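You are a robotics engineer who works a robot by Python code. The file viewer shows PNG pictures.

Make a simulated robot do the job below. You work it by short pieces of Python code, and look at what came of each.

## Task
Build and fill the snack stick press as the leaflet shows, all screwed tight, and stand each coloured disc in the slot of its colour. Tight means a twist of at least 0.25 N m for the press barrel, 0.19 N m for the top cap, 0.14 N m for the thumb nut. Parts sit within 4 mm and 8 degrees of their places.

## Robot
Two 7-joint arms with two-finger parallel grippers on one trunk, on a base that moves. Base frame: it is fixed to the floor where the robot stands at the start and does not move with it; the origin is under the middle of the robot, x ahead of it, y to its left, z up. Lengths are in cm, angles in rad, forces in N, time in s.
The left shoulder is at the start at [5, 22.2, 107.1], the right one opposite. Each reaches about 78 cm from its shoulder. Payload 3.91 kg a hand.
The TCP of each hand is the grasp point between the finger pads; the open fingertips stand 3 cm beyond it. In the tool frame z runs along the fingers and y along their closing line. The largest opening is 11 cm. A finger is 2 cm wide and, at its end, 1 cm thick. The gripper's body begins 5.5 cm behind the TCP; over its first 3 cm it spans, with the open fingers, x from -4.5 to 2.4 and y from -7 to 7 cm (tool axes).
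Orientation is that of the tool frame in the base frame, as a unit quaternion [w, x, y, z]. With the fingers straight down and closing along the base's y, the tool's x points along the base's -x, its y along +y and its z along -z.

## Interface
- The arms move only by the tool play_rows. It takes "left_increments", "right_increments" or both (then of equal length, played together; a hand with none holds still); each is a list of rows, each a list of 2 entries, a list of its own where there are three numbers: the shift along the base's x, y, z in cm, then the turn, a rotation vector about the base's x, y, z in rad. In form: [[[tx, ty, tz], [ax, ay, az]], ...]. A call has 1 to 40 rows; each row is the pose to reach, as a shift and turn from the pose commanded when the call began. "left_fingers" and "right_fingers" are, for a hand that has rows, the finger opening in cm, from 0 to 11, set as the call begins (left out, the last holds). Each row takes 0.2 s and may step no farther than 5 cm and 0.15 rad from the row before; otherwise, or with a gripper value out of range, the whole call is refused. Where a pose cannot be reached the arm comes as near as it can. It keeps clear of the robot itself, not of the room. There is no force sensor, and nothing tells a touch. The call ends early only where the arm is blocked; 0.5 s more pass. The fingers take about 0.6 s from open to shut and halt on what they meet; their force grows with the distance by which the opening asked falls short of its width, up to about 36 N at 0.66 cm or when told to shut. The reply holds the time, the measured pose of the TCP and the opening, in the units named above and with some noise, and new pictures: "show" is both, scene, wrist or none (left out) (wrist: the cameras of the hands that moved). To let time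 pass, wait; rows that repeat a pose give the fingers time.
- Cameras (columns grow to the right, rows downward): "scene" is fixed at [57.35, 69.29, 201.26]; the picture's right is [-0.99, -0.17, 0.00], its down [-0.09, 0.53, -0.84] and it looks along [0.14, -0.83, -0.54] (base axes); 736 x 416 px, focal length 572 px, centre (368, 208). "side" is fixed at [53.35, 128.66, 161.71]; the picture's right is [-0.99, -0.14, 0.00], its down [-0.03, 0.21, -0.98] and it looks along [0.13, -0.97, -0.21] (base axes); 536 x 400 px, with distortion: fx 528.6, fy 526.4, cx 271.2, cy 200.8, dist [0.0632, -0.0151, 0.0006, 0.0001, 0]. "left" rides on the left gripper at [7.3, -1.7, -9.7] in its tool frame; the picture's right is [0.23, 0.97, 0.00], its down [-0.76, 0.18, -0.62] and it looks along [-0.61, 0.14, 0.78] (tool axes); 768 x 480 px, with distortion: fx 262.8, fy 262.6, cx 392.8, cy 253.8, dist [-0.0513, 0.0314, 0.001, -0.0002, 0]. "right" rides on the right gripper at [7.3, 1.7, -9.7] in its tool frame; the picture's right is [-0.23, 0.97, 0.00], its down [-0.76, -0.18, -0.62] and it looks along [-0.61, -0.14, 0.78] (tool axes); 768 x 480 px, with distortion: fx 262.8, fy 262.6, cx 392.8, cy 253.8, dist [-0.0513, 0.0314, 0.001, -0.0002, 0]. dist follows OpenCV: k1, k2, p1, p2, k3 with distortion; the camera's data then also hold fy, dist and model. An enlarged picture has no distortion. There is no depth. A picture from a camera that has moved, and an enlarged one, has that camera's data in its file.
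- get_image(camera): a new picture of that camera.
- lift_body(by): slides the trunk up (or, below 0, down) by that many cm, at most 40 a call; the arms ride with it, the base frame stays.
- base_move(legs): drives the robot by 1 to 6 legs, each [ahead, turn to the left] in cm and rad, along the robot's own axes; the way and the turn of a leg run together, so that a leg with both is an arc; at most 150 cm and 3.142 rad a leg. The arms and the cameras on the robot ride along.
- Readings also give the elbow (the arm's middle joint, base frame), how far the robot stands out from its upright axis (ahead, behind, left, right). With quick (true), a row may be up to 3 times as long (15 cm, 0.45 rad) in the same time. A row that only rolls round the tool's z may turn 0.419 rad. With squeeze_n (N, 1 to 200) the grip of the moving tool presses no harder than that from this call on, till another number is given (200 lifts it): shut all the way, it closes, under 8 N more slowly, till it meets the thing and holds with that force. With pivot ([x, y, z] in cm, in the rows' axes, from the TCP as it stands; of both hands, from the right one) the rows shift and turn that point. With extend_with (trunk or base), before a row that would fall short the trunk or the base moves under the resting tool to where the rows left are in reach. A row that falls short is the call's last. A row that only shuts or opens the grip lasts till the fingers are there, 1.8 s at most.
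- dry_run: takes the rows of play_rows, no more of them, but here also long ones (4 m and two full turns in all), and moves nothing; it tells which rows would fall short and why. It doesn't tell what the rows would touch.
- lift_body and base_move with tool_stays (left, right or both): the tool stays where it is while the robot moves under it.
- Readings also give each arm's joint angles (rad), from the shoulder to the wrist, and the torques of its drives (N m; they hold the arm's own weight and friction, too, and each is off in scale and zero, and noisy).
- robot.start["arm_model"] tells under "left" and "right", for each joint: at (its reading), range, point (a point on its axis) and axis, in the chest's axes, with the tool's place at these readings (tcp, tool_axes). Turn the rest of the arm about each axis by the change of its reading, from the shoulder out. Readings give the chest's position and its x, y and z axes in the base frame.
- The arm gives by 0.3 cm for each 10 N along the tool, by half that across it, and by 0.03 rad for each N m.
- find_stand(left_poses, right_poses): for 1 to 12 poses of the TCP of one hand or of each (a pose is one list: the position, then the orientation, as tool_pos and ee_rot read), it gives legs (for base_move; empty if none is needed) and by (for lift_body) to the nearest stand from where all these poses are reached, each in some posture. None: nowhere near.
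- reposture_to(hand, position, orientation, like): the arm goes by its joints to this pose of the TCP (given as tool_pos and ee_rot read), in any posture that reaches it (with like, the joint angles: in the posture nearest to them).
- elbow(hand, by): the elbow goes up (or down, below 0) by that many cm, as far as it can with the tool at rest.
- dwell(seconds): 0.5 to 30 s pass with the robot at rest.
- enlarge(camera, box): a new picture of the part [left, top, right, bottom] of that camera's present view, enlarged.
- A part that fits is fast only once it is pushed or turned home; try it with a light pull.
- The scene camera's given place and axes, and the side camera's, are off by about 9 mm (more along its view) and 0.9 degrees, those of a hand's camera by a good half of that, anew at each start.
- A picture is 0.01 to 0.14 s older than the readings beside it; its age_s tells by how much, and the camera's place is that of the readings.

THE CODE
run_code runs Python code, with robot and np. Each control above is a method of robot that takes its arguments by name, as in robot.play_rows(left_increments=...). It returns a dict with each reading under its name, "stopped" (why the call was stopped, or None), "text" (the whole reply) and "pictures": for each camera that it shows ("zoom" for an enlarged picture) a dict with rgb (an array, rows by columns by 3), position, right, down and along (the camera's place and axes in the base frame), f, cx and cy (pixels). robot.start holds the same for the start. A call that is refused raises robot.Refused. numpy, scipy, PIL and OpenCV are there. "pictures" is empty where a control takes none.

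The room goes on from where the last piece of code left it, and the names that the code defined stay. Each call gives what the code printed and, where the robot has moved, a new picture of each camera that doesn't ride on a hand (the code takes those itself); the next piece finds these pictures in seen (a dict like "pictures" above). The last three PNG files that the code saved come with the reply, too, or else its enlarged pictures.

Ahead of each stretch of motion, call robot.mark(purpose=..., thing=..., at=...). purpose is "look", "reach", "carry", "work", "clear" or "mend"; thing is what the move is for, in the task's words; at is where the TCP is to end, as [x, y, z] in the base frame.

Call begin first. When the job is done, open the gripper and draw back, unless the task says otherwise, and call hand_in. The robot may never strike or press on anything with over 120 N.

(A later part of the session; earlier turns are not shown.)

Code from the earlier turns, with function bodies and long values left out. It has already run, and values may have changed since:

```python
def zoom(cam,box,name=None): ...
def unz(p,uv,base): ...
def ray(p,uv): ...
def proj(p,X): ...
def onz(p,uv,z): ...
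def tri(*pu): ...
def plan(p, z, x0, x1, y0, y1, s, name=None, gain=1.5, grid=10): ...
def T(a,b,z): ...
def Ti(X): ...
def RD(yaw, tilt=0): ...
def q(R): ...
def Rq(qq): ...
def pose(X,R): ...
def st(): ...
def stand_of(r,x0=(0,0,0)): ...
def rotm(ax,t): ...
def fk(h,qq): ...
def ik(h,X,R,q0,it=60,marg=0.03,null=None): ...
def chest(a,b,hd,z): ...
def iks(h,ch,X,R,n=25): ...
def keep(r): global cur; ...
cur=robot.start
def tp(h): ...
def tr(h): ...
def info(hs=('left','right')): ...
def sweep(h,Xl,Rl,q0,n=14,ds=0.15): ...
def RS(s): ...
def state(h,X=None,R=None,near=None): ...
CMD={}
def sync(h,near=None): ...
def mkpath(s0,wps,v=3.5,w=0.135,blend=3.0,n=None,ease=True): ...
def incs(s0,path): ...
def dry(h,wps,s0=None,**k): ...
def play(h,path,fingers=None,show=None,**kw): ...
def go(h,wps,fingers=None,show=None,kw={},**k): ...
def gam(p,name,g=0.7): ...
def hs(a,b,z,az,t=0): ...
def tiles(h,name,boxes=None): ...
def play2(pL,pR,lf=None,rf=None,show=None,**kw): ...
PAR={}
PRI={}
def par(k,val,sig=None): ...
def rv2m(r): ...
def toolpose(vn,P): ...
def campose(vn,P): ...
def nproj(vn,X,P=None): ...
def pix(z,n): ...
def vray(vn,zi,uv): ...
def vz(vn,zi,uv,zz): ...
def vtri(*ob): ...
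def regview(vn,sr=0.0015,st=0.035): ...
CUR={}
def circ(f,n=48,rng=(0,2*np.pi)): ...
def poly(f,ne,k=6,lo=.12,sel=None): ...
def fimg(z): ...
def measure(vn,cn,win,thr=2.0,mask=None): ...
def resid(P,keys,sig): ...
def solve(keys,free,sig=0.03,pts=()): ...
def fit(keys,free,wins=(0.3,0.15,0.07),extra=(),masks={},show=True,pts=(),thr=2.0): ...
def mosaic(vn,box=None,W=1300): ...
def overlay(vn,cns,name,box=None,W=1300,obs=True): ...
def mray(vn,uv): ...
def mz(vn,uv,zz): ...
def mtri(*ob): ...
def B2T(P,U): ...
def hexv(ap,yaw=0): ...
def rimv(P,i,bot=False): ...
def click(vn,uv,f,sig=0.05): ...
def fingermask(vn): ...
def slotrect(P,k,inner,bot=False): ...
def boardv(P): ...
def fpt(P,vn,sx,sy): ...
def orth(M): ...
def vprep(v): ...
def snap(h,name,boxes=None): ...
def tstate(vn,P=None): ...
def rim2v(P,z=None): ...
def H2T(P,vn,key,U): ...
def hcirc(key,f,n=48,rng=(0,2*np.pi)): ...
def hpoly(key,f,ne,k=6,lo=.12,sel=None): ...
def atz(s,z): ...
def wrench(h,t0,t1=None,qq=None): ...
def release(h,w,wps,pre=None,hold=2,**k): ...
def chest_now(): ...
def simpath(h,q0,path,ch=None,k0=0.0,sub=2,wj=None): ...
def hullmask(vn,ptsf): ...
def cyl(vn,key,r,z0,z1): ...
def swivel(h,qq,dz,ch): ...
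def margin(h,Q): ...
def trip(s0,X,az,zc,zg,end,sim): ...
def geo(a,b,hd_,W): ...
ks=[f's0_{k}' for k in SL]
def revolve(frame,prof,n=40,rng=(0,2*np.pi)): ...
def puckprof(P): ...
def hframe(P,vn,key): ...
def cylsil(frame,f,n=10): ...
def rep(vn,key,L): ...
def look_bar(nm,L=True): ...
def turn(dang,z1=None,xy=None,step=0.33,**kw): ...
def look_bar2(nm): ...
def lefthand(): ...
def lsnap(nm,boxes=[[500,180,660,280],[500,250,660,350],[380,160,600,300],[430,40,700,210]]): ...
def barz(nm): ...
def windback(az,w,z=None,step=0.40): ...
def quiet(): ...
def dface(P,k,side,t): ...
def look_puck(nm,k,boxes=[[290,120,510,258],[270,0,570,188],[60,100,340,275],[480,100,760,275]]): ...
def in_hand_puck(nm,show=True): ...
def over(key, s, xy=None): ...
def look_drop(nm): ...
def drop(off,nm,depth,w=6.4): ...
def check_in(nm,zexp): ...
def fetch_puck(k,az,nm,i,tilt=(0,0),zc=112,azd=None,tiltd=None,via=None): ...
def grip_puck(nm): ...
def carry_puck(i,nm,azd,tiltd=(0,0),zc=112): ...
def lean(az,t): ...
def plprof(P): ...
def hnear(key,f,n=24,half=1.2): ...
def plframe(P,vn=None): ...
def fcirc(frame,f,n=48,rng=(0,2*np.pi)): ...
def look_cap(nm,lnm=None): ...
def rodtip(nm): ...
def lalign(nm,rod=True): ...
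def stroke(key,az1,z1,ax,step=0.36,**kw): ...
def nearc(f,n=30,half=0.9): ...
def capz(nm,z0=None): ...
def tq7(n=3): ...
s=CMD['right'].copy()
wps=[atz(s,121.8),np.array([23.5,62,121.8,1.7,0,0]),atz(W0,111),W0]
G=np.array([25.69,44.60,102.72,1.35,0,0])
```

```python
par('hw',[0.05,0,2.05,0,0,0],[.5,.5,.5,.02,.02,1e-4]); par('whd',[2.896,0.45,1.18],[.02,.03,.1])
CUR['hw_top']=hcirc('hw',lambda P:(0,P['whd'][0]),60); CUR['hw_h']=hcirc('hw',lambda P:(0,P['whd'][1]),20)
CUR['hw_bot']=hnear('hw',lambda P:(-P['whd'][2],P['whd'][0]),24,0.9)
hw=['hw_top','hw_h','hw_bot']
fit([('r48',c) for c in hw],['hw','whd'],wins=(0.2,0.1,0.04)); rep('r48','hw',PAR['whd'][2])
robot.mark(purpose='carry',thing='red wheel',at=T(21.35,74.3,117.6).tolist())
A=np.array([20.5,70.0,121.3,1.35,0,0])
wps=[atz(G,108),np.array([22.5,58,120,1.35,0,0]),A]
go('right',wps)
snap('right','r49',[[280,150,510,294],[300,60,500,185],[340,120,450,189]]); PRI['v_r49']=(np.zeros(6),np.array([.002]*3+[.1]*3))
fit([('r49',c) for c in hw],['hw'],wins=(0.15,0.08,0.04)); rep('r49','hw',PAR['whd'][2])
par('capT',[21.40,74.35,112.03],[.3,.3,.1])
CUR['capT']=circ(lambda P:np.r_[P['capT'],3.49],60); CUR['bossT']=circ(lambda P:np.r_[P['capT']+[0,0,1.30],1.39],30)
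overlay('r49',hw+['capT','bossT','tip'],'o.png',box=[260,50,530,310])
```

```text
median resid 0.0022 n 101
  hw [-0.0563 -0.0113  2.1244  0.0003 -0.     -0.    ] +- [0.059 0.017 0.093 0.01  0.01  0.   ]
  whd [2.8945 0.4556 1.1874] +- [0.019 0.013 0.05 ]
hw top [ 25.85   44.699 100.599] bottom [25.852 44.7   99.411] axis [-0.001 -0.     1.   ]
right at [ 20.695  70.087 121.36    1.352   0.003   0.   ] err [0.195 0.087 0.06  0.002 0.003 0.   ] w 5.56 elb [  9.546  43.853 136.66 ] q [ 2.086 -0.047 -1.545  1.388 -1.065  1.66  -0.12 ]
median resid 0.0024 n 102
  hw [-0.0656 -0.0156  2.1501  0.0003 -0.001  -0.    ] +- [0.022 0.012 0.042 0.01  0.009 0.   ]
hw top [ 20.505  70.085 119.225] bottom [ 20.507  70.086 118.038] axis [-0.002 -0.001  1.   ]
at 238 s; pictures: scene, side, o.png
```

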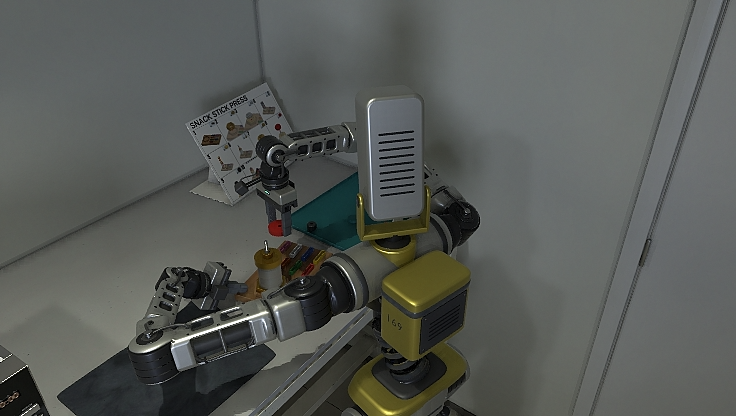

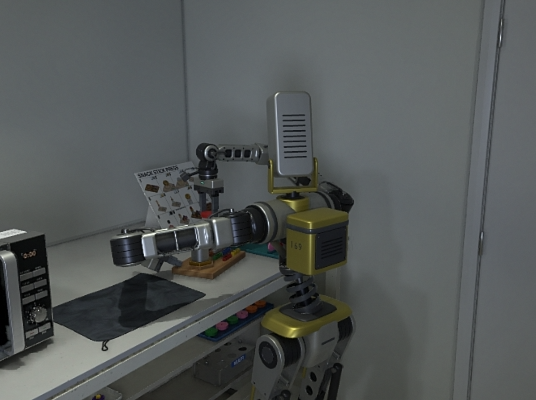

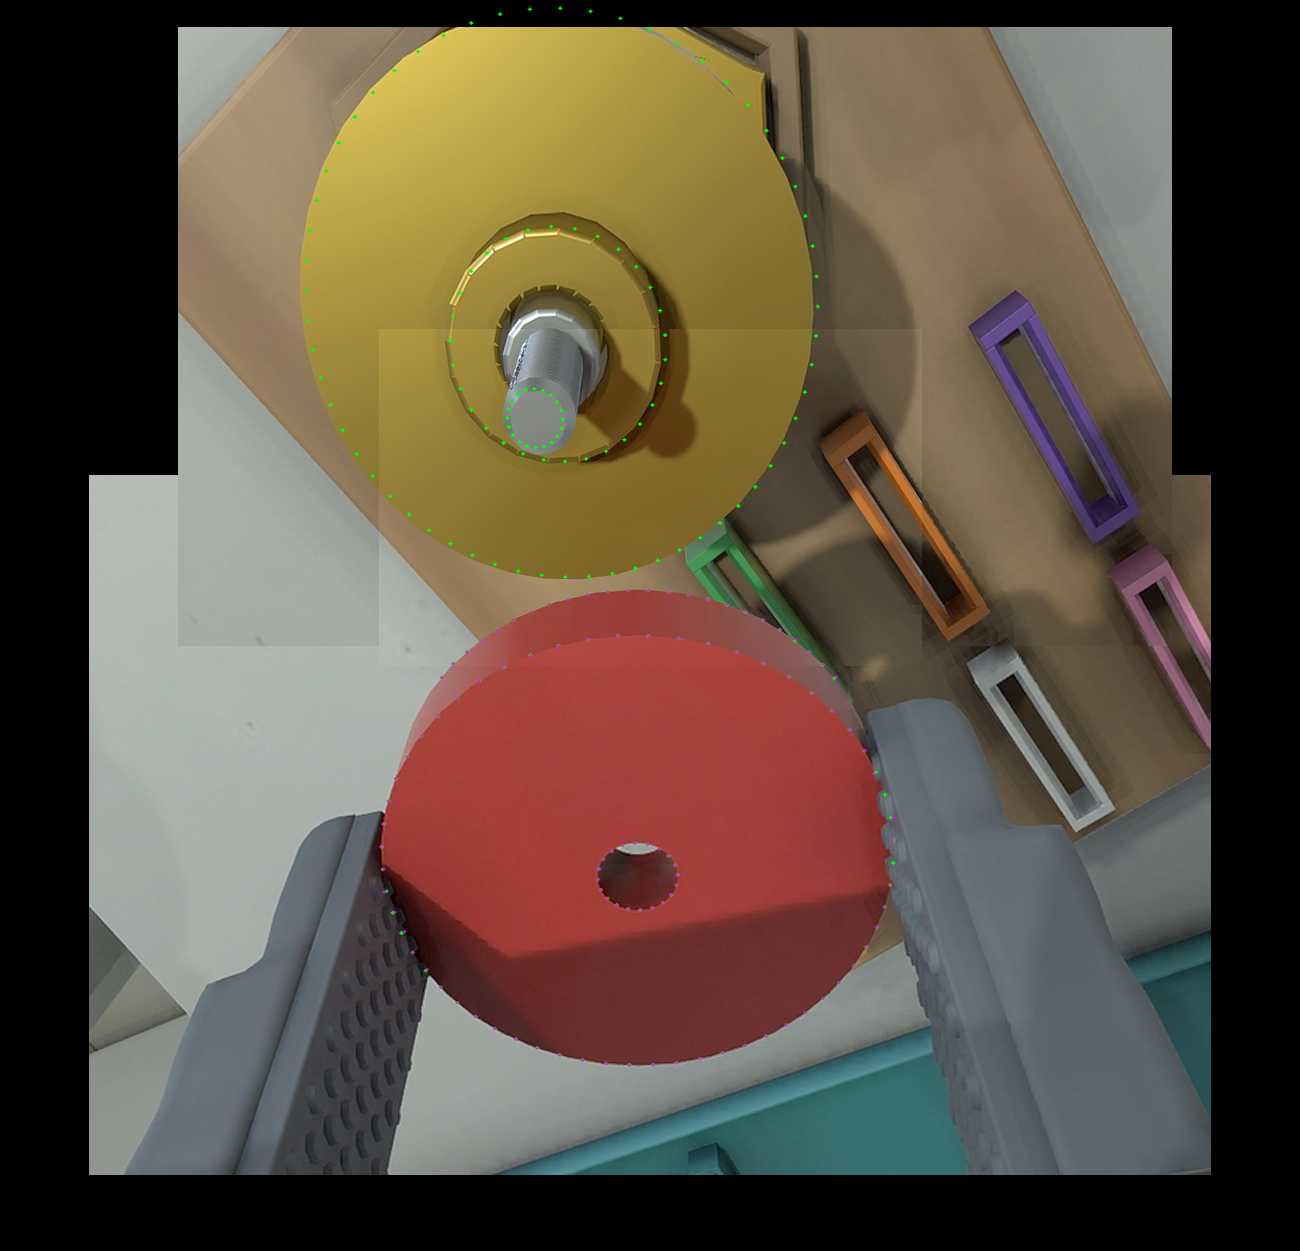

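```python
print(ks)
mk={'r49':hullmask('r49',cyl('r49','hw',2.98,0,-1.2))}
kk=[('r49','s0_'+c) for c in ('purple','orange','white','pink')]
fit(kk,['v_r49'],wins=(0.2,0.1,0.04),masks=mk)
fit([('r49','capT')],['capT'],wins=(0.15,0.08,0.04),masks=mk)
fit([('r49','bossT')],['capT'],wins=(0.08,0.04),masks=mk,extra=[('r49','capT')])
rodtip('r49')
rep('r49','hw',PAR['whd'][2]); print(tstate('r49'),CMD['right'])
overlay('r49',['capT','bossT','tip']+[k[1] for k in kk],'o.png',box=[300,60,500,200])
```

```text
['s0_purple', 's0_orange', 's0_green', 's0_red', 's0_pink', 's0_white', 's0_blue', 's0_yellow']
median resid 0.01 n 51
  v_r49 [-0.     -0.0001  0.0002  0.0117  0.0087 -0.001 ] +- [0.002 0.002 0.002 0.039 0.049 0.075]
median resid 0.0032 n 52
  capT [ 21.3471  74.3757 112.0753] +- [0.013 0.013 0.04 ]
median resid 0.0047 n 29
  capT [ 21.3484  74.3777 112.0774] +- [0.011 0.012 0.038]
median resid 0.0019 n 18
  tip [ 21.4124  74.4457 116.9198] +- [0.019 0.019 0.03 ]
hw top [ 20.517  70.093 119.224] bottom [ 20.519  70.095 118.037] axis [-0.002 -0.001  1.   ]
[ 20.543  70.154 121.374   1.352   0.002  -0.   ] [ 20.5   70.   121.3    1.35   0.     0.  ]
at 238 s; pictures: o.png
```

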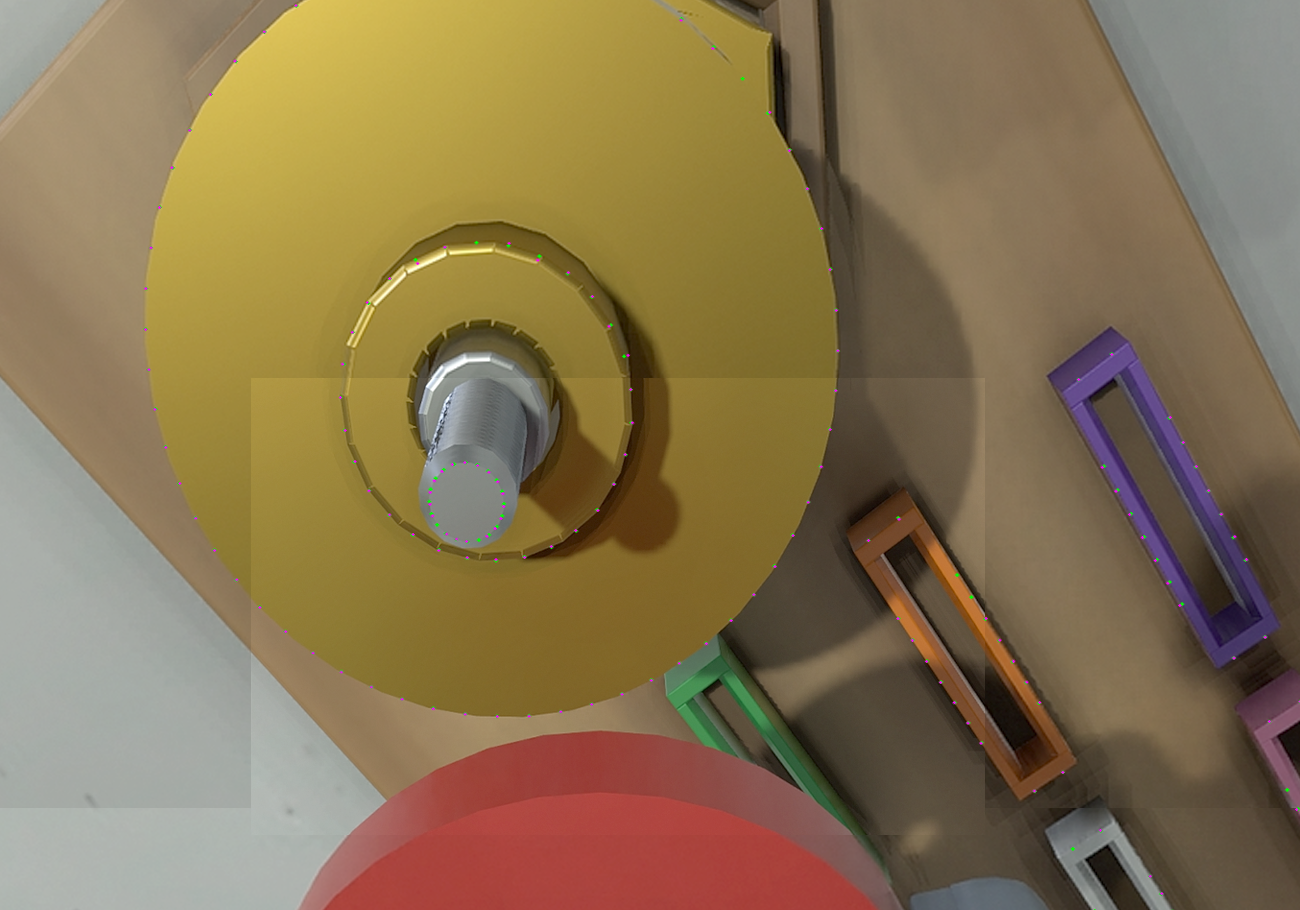

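```python
TIP=PAR['tip'].copy()
s=CMD['right']+np.r_[0.89,4.38,-0.75,0,0,0]
m=s.copy(); m[1]-=0.8; m[0]-=0.16; m[2]+=0.4
play('right',[CMD['right']+(m-CMD['right'])*0.45,m,s])
def look_wheel(nm):
    snap('right',nm,[[280,150,510,294],[300,90,500,215],[360,230,430,274]]); PRI['v_'+nm]=(np.zeros(6),np.array([.002]*3+[.15]*3))
    fit([(nm,c) for c in hw],['hw'],wins=(0.1,0.04),show=False)
    mk={nm:hullmask(nm,cyl(nm,'hw',2.98,0,-1.2))}
    fit([(nm,'capT')]+[(nm,'s0_'+c) for c in ('purple','orange')],['v_'+nm],wins=(0.2,0.1,0.04),masks=mk)
    b,ax=rep(nm,'hw',PAR['whd'][2]); print('hw',PAR['hw'],'off tip',b-TIP,tstate(nm)); return b
b=look_wheel('r50')
overlay('r50',hw+['capT','tip'],'o.png',box=[280,90,510,300])
lsnap('l31',[[580,280,700,355]])
```

```text
right at [ 21.367  74.618 120.58    1.353   0.003   0.   ] err [-0.023  0.238  0.03   0.003  0.003  0.   ] w 5.56 elb [  9.985  48.402 136.43 ] q [ 2.075 -0.202 -1.553  1.22  -1.077  1.656 -0.136]
median resid 0.0046 n 53
  v_r50 [-0.0001 -0.0001 -0.     -0.0228  0.0299  0.0637] +- [0.002 0.002 0.002 0.023 0.021 0.062]
hw top [ 21.396  74.471 118.371] bottom [ 21.398  74.473 117.184] axis [-0.002 -0.002  1.   ]
hw [-0.056 -0.013  2.133  0.001 -0.001 -0.   ] off tip [-0.014  0.027  0.264] [ 21.416  74.522 120.504   1.352   0.002   0.   ]
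at 239 s; pictures: scene, side, o.png
```

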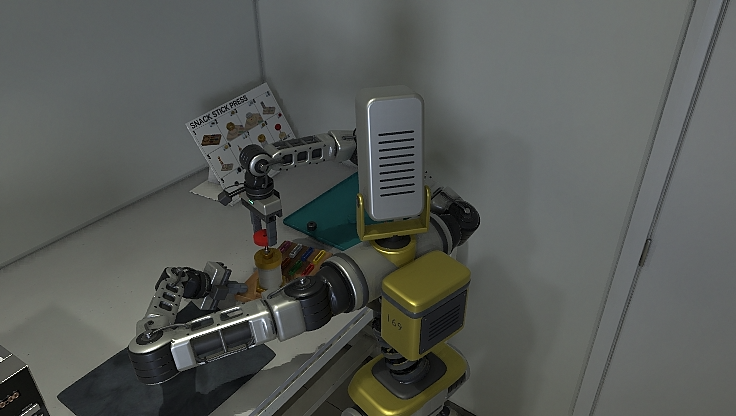

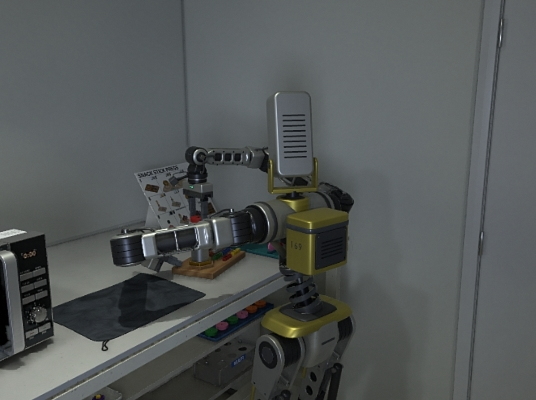

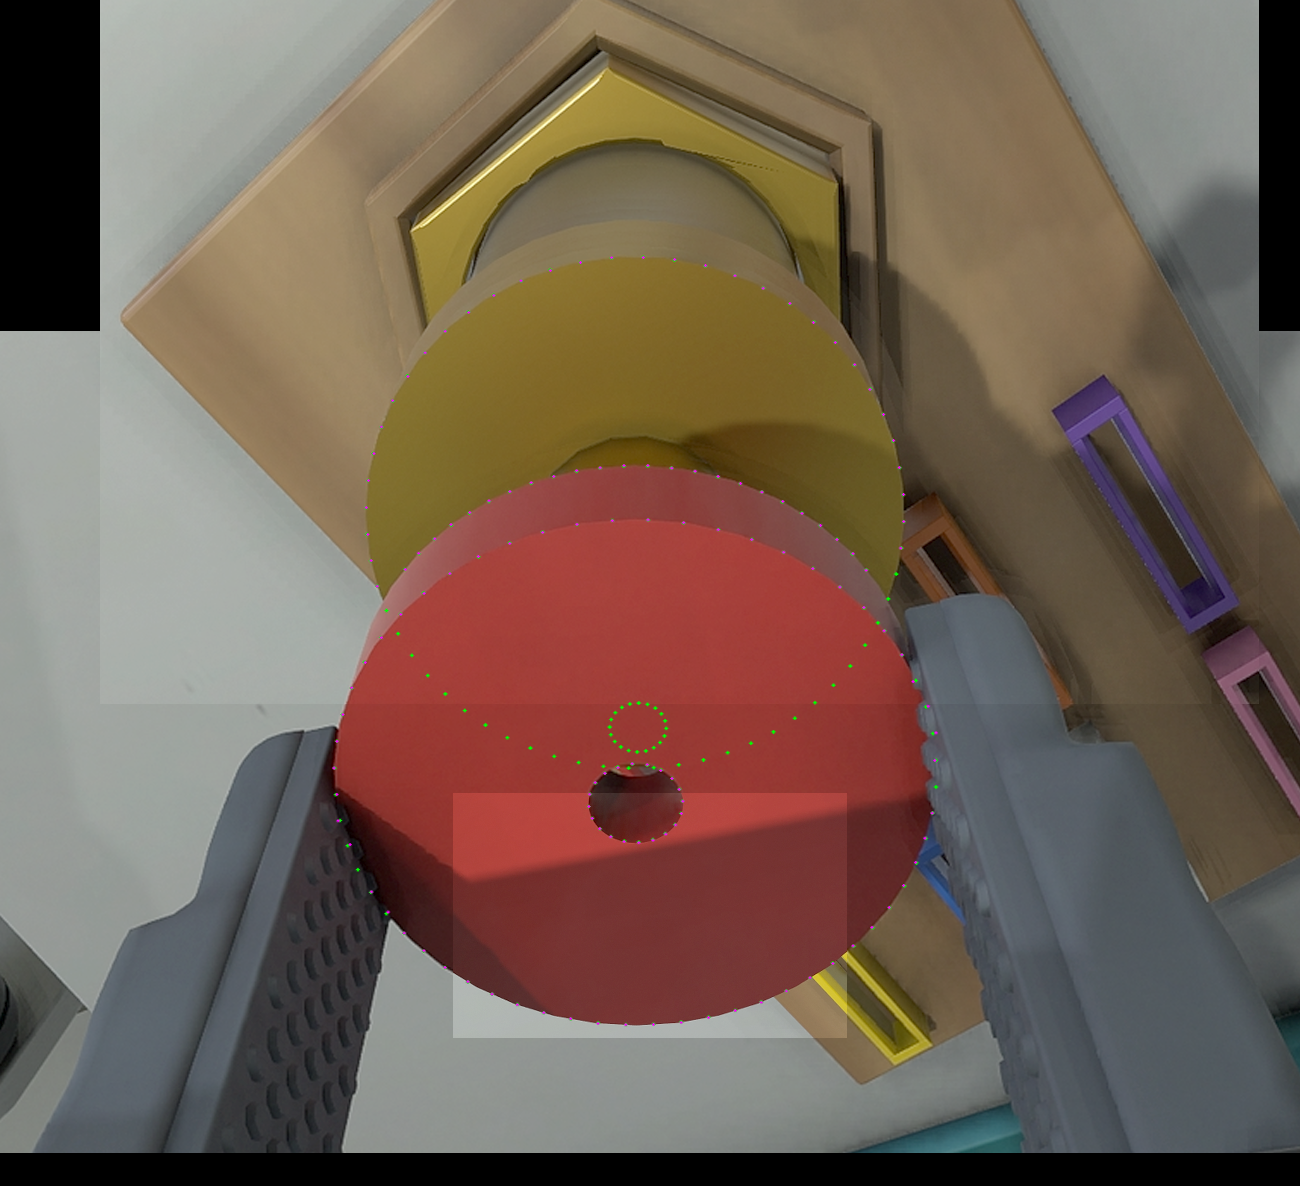

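```python
t_free=np.array(cur['right_joint torques'])
s=CMD['right'].copy()
play('right',[s+np.r_[0,-0.01,-0.35,0,0,0],s+np.r_[0,-0.02,-0.85,0,0,0]])
err=state('right',near=1.35)[2]-CMD['right'][2]; print(wrench('right',t_free))
b=look_wheel('r51')
if b[2]<116.55:
    s=CMD['right'].copy(); dz=114.30-b[2]
    play('right',[s+np.r_[-0.01,-0.02,dz*0.35,0,0,0],s+np.r_[-0.02,-0.03,dz*0.75,0,0,0],s+np.r_[-0.02,-0.04,dz-0.05,0,0,0]])
    print(wrench('right',t_free)); b=look_wheel('r52')
lsnap('l32',[[540,260,700,360]])
```

```text
right at [ 21.38   74.457 119.75    1.352   0.003   0.   ] err [-0.01   0.097  0.05   0.002  0.003  0.   ] w 5.56 elb [  9.829  48.066 135.62 ] q [ 2.061 -0.195 -1.562  1.243 -1.087  1.641 -0.127]
[ 1.392  1.728  1.522 -0.361  0.264  0.048]
median resid 0.0044 n 52
  v_r51 [-0.0002  0.     -0.0002 -0.0689  0.0632  0.0731] +- [0.002 0.002 0.002 0.022 0.021 0.063]
hw top [ 21.385  74.361 117.56 ] bottom [ 21.388  74.362 116.373] axis [-0.002 -0.002  1.   ]
hw [-0.056 -0.012  2.131  0.001 -0.001 -0.   ] off tip [-0.024 -0.083 -0.547] [ 21.404  74.412 119.691   1.352   0.003   0.   ]
right at [ 21.555  74.354 117.65    1.352   0.001   0.002] err [0.185 0.034 0.073 0.002 0.001 0.002] w 5.56 elb [ 10.652  47.718 134.83 ] q [ 2.028 -0.188 -1.588  1.283 -1.11   1.599 -0.11 ]
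[ 2.399  4.345  1.845 -0.909  0.455  0.077]
median resid 0.0035 n 46
  v_r52 [-0.0002  0.0002 -0.0004  0.0621 -0.059  -0.0044] +- [0.002 0.002 0.002 0.022 0.02  0.063]
hw top [ 21.411  74.344 115.495] bottom [ 21.413  74.345 114.308] axis [-0.002 -0.001  1.   ]
hw [-0.057 -0.014  2.135  0.    -0.    -0.   ] off tip [ 0.001 -0.1   -2.612] [ 21.432  74.395 117.63    1.353   0.002   0.001]
at 240 s; pictures: scene, side, 612_zoom.png, 613_zoom.png, 615_zoom.png
```

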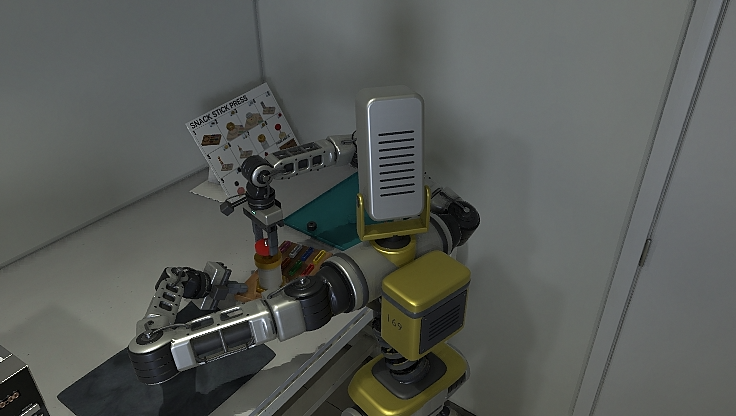

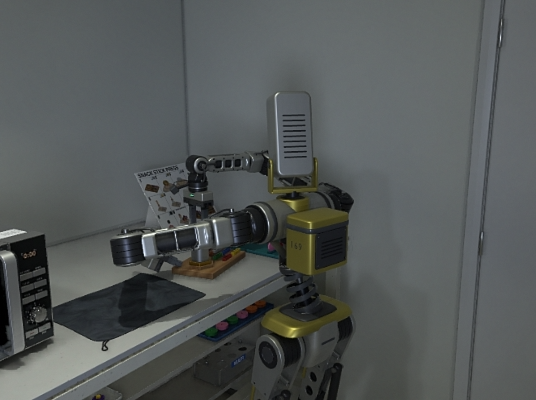

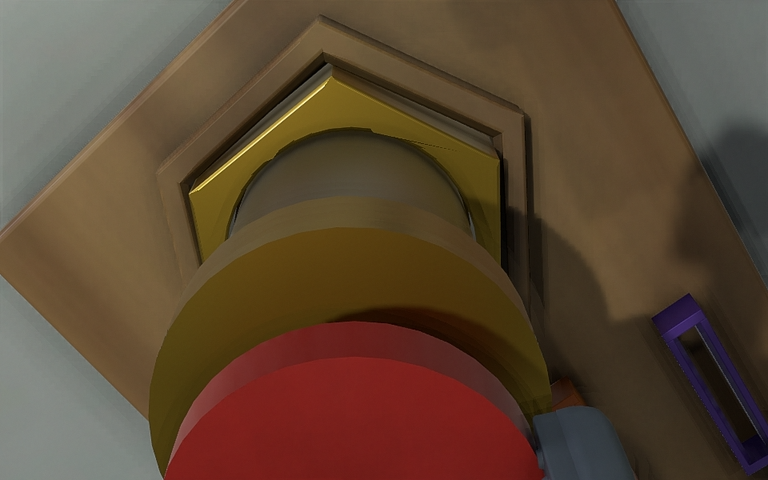

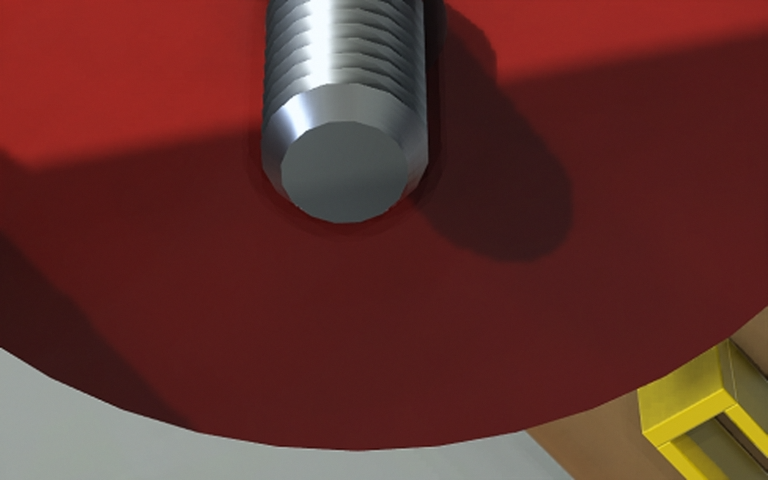

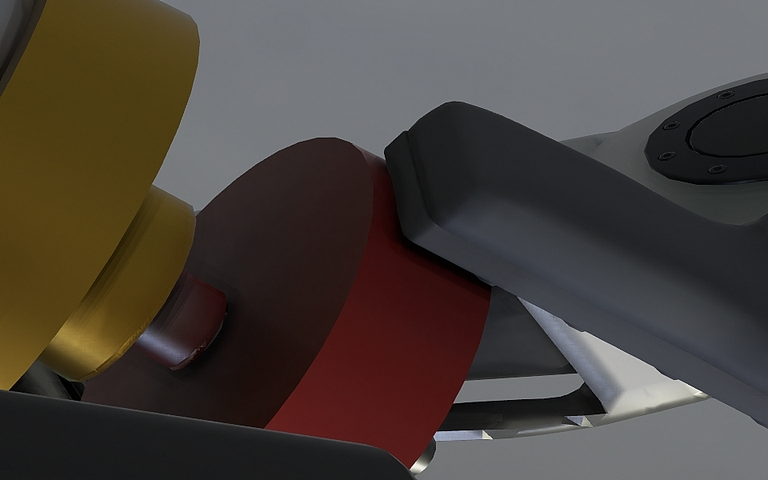

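```python
t_free=np.array(cur['right_joint torques'])
s=CMD['right'].copy()
play('right',[s+np.r_[0,0.01,-0.3,0,0,0]])
print(wrench('right',t_free)); b=look_wheel('r53')
rodtip('r53')
lsnap('l33',[[580,290,660,340]])
```

```text
right at [ 21.394  74.497 117.55    1.352   0.004   0.002] err [0.024 0.167 0.273 0.002 0.004 0.002] w 5.56 elb [ 10.652  47.718 134.83 ] q [ 2.028 -0.188 -1.588  1.29  -1.112  1.595 -0.106]
[-2.271 -2.962 -5.21   0.576 -0.471 -0.036]
median resid 0.0047 n 46
  v_r53 [-0.0003 -0.0001 -0.0002  0.0106  0.0293  0.0075] +- [0.002 0.002 0.002 0.021 0.02  0.063]
hw top [ 21.357  74.363 115.424] bottom [ 21.36   74.367 114.237] axis [-0.002 -0.003  1.   ]
hw [-0.058 -0.012  2.137  0.001 -0.    -0.   ] off tip [-0.052 -0.079 -2.683] [ 21.376  74.412 117.561   1.352   0.003   0.002]
median resid 0.0022 n 20
  tip [ 21.4134  74.4677 116.9197] +- [0.021 0.029 0.03 ]
at 241 s; pictures: scene, side, 620_zoom.png, 621_zoom.png, 623_zoom.png
```

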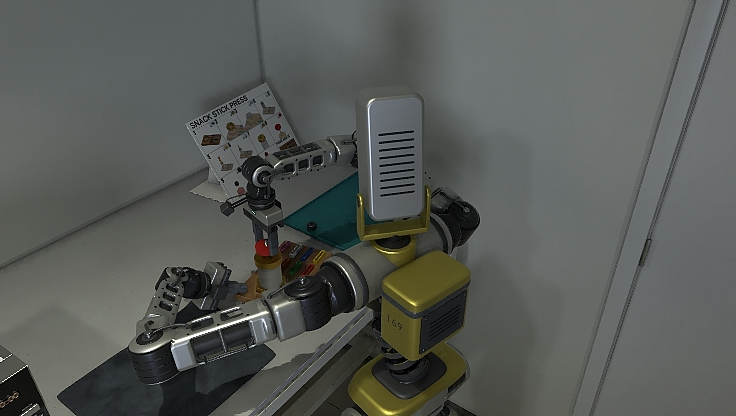

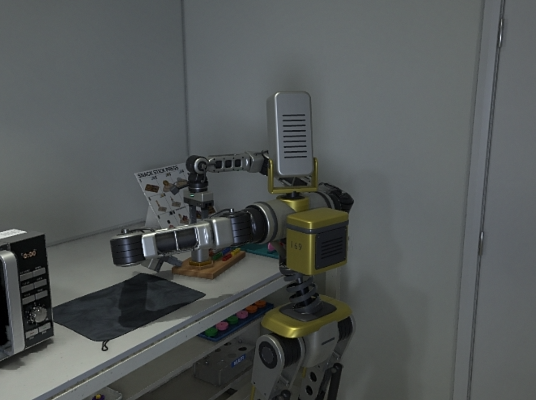

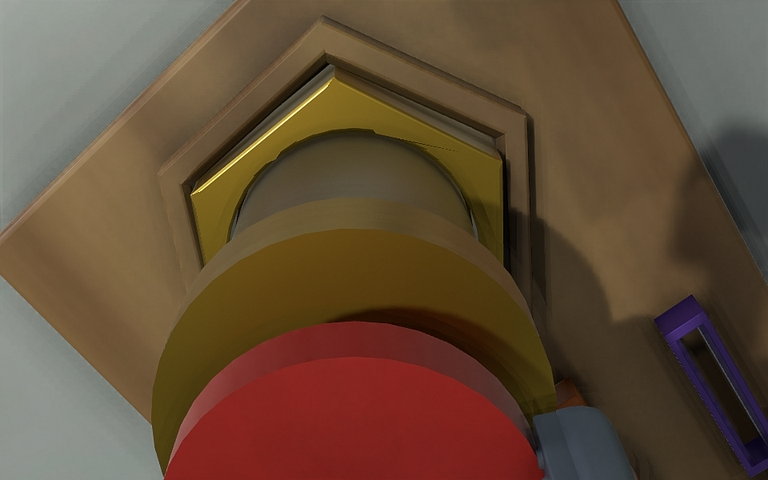

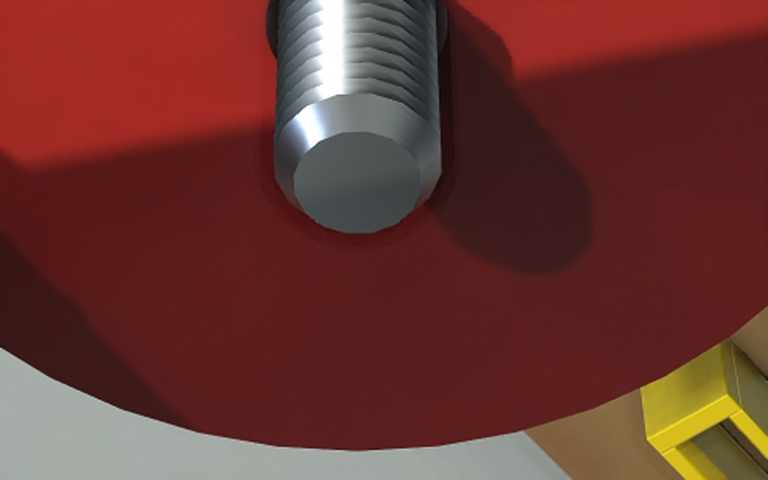

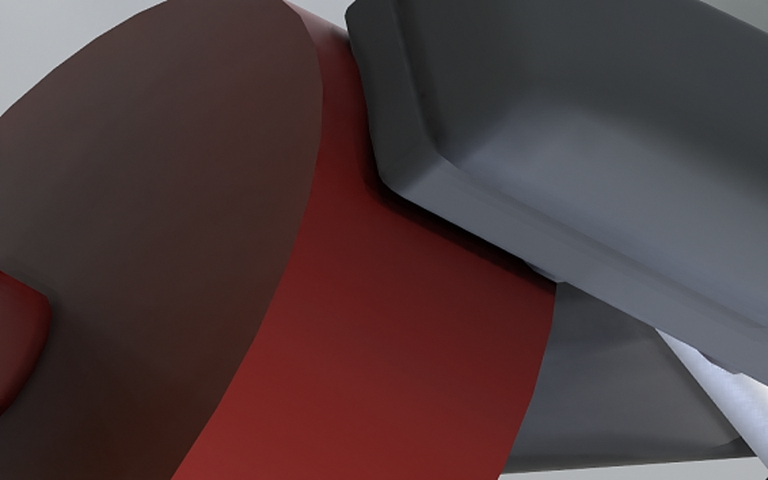

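```python
s=CMD['right'].copy(); s[2]+=0.2
robot.mark(purpose='clear',thing='red wheel',at=T(21.37,74.33,121.4).tolist())
N0=np.array([32.56,45.48,106.2,1.9,0,0])
wps=[atz(s,121.6),np.array([25.5,63,121.3,1.55,0,0]),atz(N0,111),N0]
print(dry('right',wps))
robot.mark(purpose='reach',thing='thumb nut',at=T(32.6,45.6,103.1).tolist())
play('right',[s]*2+list(mkpath(s,wps)),fingers=6.9,squeeze_n=200)
snap('right','r54',[[280,120,510,264],[345,170,445,233],[230,120,560,326]]); PRI['v_r54']=(np.zeros(6),np.array([.002]*3+[.08]*3))
lsnap('l34',[[540,260,700,360],[530,5,590,55]])
overlay('r54',['thumbh'],'o.png',box=[330,150,460,250])
overlay('l34',[],'o2.png',box=[530,5,590,55],W=700)
overlay('l34',['capnear'],'o3.png',box=[540,260,700,360],W=1000)
```

```text
13 rows: every row is in reach
[[ 21.37   74.33  119.21    1.35    0.      0.   ]
 [ 22.091  72.352 121.487   1.385   0.      0.   ]
 [ 23.294  69.052 121.46    1.443   0.      0.   ]
 [ 24.497  65.752 121.371   1.501   0.      0.   ]
 [ 25.709  62.522 120.775   1.561   0.      0.   ]
 [ 26.882  59.571 119.284   1.618   0.      0.   ]
 [ 28.035  56.71  117.602   1.676   0.      0.   ]
 [ 29.188  53.848 115.92    1.733   0.      0.   ]
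 [ 30.341  50.987 114.238   1.79    0.      0.   ]
 [ 31.494  48.125 112.555   1.847   0.      0.   ]
 [ 32.434  45.794 110.193   1.894   0.      0.   ]
 [ 32.56   45.48  107.43    1.9     0.      0.   ]
 [ 32.56   45.48  106.2     1.9     0.      0.   ]]
right at [ 32.527  45.581 106.25    1.897   0.003   0.001] err [-0.033  0.101  0.05  -0.003  0.003  0.001] w 6.91 elb [  8.293  29.881 125.7  ] q [ 1.717  0.415 -1.705  1.295 -1.421  1.534 -1.262]
at 244 s; pictures: scene, side, o.png, o2.png, o3.png
```

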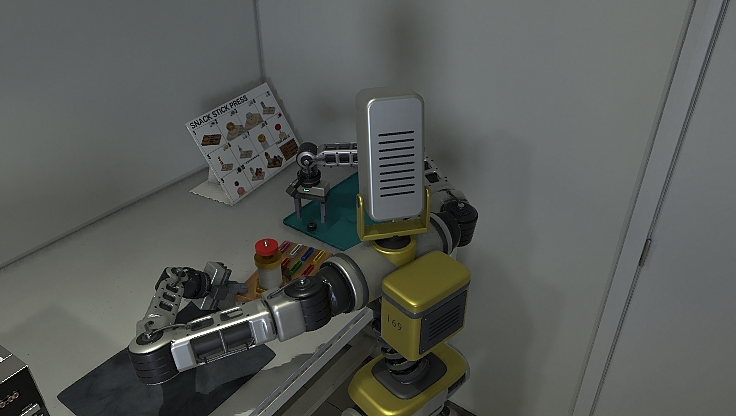

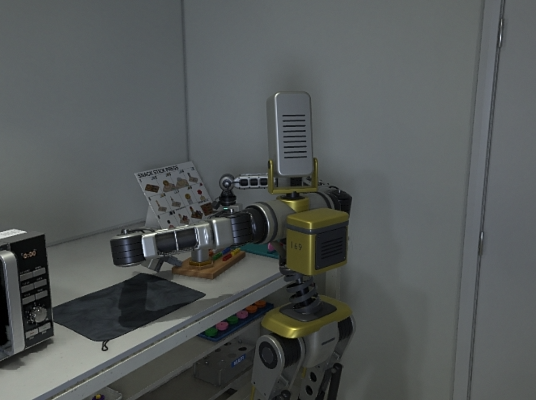

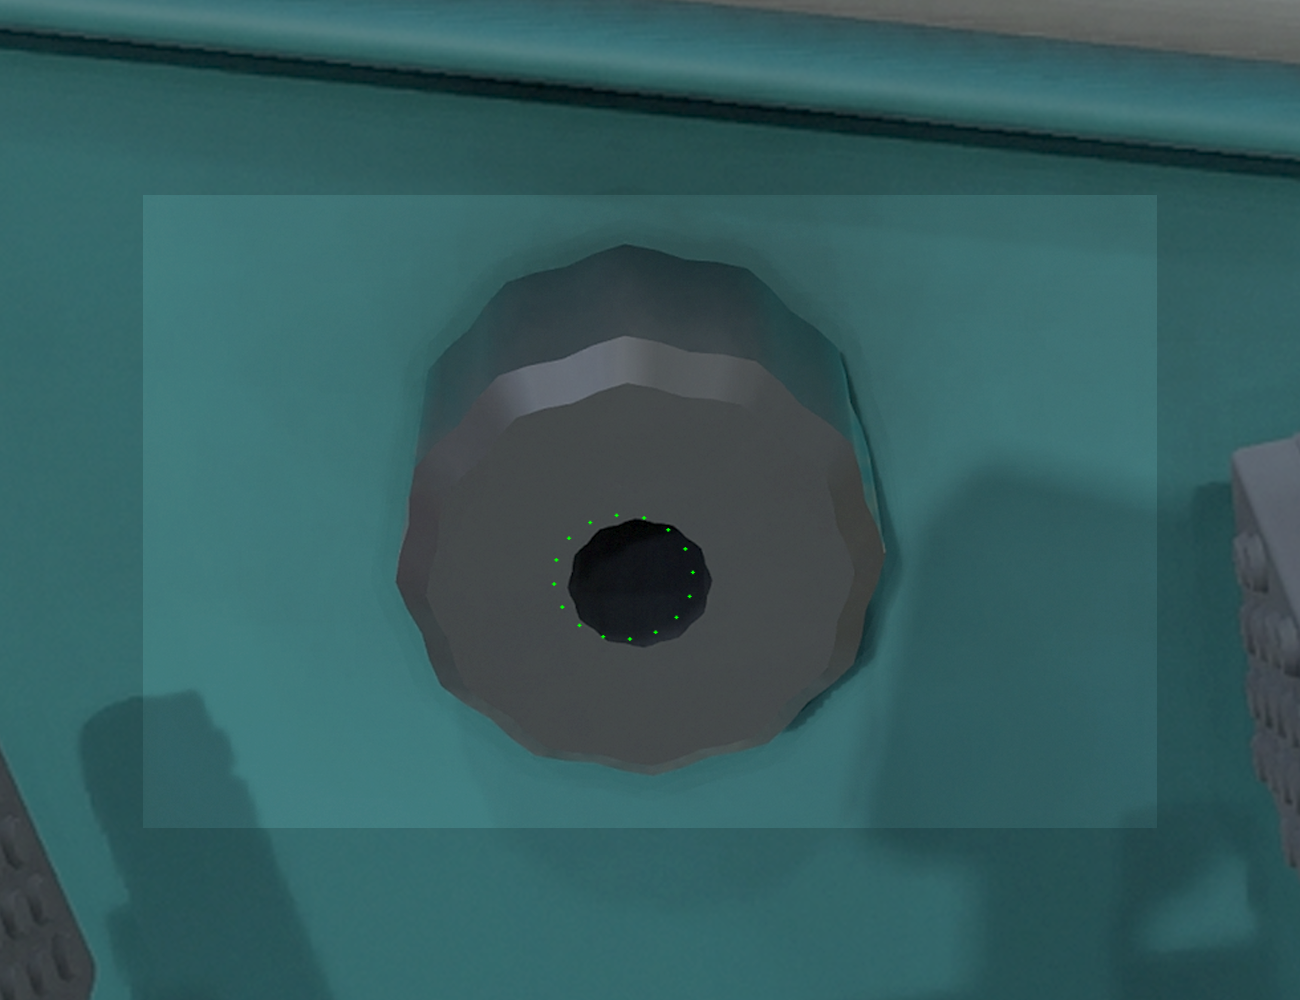

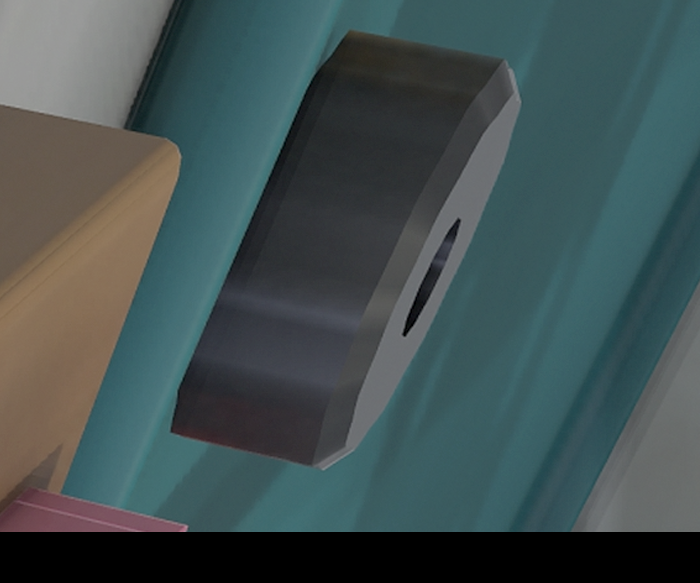

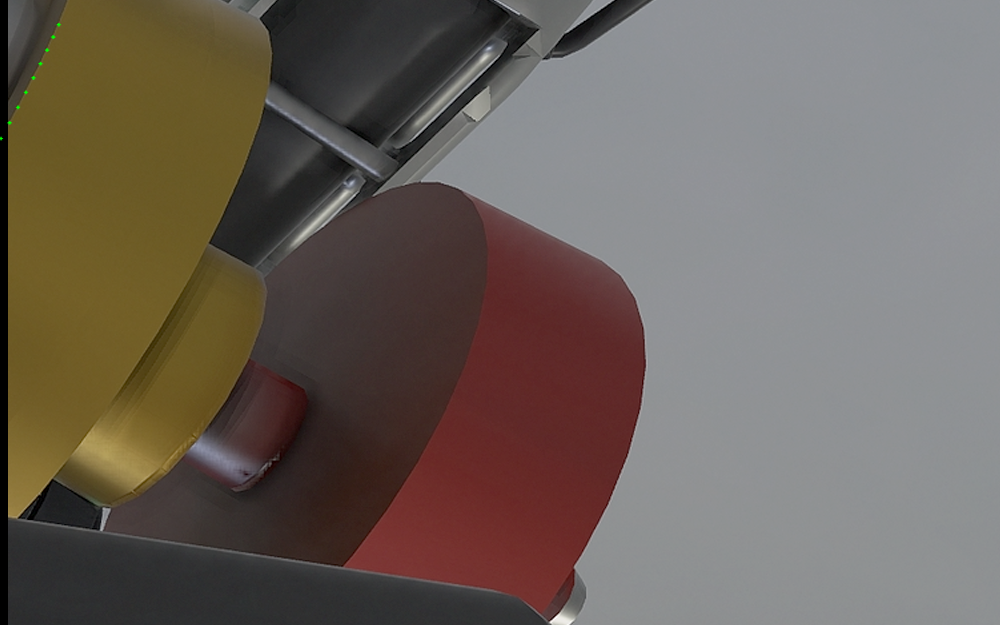

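```python
def star(c,z,r1,r2,ph,t):
    k=t*24; i=np.floor(k).astype(int); f=k-i
    def V(i):
        r=np.where(i%2==0,r1,r2); th=ph+i*np.pi/12; return np.stack([r*np.cos(th),r*np.sin(th)],1)
    xy=V(i)*(1-f)[:,None]+V(i+1)*f[:,None]; return np.c_[xy+c,z+0*t]
tt=(np.arange(24)[:,None]+np.array([.3,.7])).ravel()/24
par('nutd',[1.30,1.23,1.50,1.42,0.2,1.55],[.1]*5+[.3]); par('nph',[1.9-0.25],[1])
CUR['n_top']=(lambda P,t,vn:star(P['thumb'][:2],P['thumb'][2],P['nutd'][0],P['nutd'][1],P['nph'][0],t),tt)
CUR['n_ch']=(lambda P,t,vn:star(P['thumb'][:2],P['thumb'][2]-P['nutd'][4],P['nutd'][2],P['nutd'][3],P['nph'][0],t),tt)
CUR['n_lo']=(lambda P,t,vn:star(P['thumb'][:2],P['thumb'][2]-P['nutd'][5],P['nutd'][2],P['nutd'][3],P['nph'][0],t),np.r_[tt[:8],tt[-8:]])
fit([('r54','thumbh')],['v_r54'],wins=(0.2,0.1,0.04))
fit([('r54','n_top'),('r54','n_ch'),('r54','n_lo')],['nutd','nph'],wins=(0.1,0.08,0.05,0.03))
print(tstate('r54'),PAR['thumb'], (PAR['nph']-1.9)%(np.pi/6))
overlay('r54',['thumbh','n_top','n_ch','n_lo'],'o.png',box=[350,165,440,240],W=1000)
```

```text
median resid 0.0069 n 16
  v_r54 [ 0.0001  0.0003  0.     -0.0919  0.0187 -0.0176] +- [0.002 0.002 0.002 0.025 0.042 0.07 ]
median resid 0.0063 n 102
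  nutd [1.3283 1.2621 1.5323 1.4582 0.1929 1.5789] +- [0.028 0.026 0.022 0.021 0.023 0.051]
  nph [1.7333] +- [0.022]
[ 32.558  45.54  106.151   1.897  -0.      0.   ] [ 32.63   45.652 101.639   0.428] [0.357]
at 244 s; pictures: o.png
```

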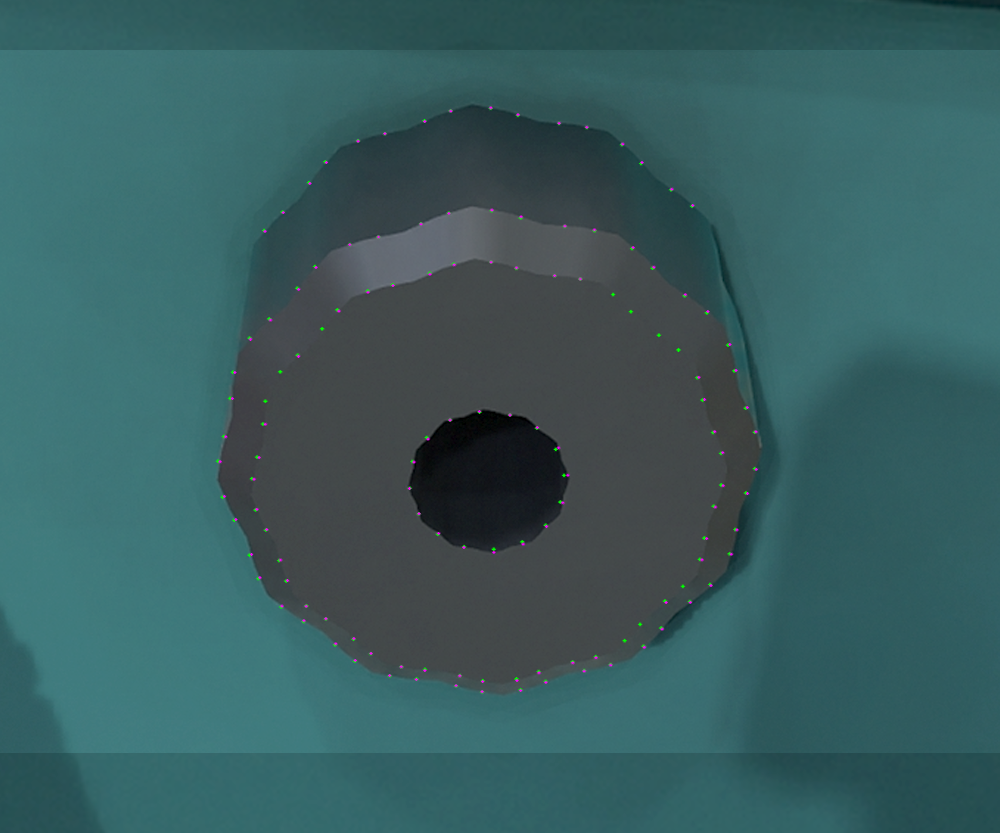

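```python
G=np.array([32.62,45.58,103.12,1.997,0,0]); s=CMD['right'].copy()
play('right',[s+(G-s)*u for u in (0.2,0.5,0.82,1.0)],fingers=4.2)
play('right',[G],fingers=0,squeeze_n=25)
par('hn',[0,0,1.48,0,0,0],[.5,.5,.5,.02,.02,.3])
def hstar(z,i,j,ts):
    def g(P,t,vn):
        return H2T(P,vn,'hn',star(np.zeros(2),z(P),P['nutd'][i],P['nutd'][j],np.pi/12,t))
    return (g,ts)
CUR['hn_top']=hstar(lambda P:0,0,1,tt); CUR['hn_ch']=hstar(lambda P:-P['nutd'][4],2,3,tt); CUR['hn_lo']=hstar(lambda P:-P['nutd'][5],2,3,np.r_[tt[:6],tt[-10:]])
CUR['hn_h']=hcirc('hn',lambda P:(0,0.43),20)
hn=['hn_top','hn_ch','hn_lo','hn_h']
snap('right','r55',[[280,150,510,294],[335,210,455,285]]); PRI['v_r55']=(np.zeros(6),np.array([.002]*3+[.08]*3))
overlay('r55',hn,'o0.png',box=[335,200,455,295],W=900)
fit([('r55',c) for c in hn],['hn'],wins=(0.12,0.08,0.04)); rep('r55','hn',2.17)
overlay('r55',hn,'o.png',box=[335,200,455,295],W=900)
```

```text
right at [ 32.697  45.711 103.2     1.996   0.002  -0.001] err [ 0.077  0.131  0.08  -0.001  0.002 -0.001] w 4.26 elb [  8.543  29.85  124.23 ] q [ 1.663  0.412 -1.723  1.299 -1.459  1.484 -1.351]
right at [ 32.706  45.693 103.18    1.996   0.      0.006] err [ 0.086  0.113  0.06  -0.001  0.     0.006] w 2.82 elb [  8.664  29.922 124.23 ] q [ 1.662  0.414 -1.719  1.297 -1.456  1.484 -1.356]
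median resid 0.0017 n 129
  hn [0.0377 0.0065 1.4107 0.0006 0.0038 0.0001] +- [0.032 0.012 0.051 0.012 0.01  0.023]
hn top [ 32.697  45.825 101.62 ] bottom [32.702 45.832 99.45 ] axis [-0.002 -0.003  1.   ]
at 246 s; pictures: scene, side, o0.png, o.png
```

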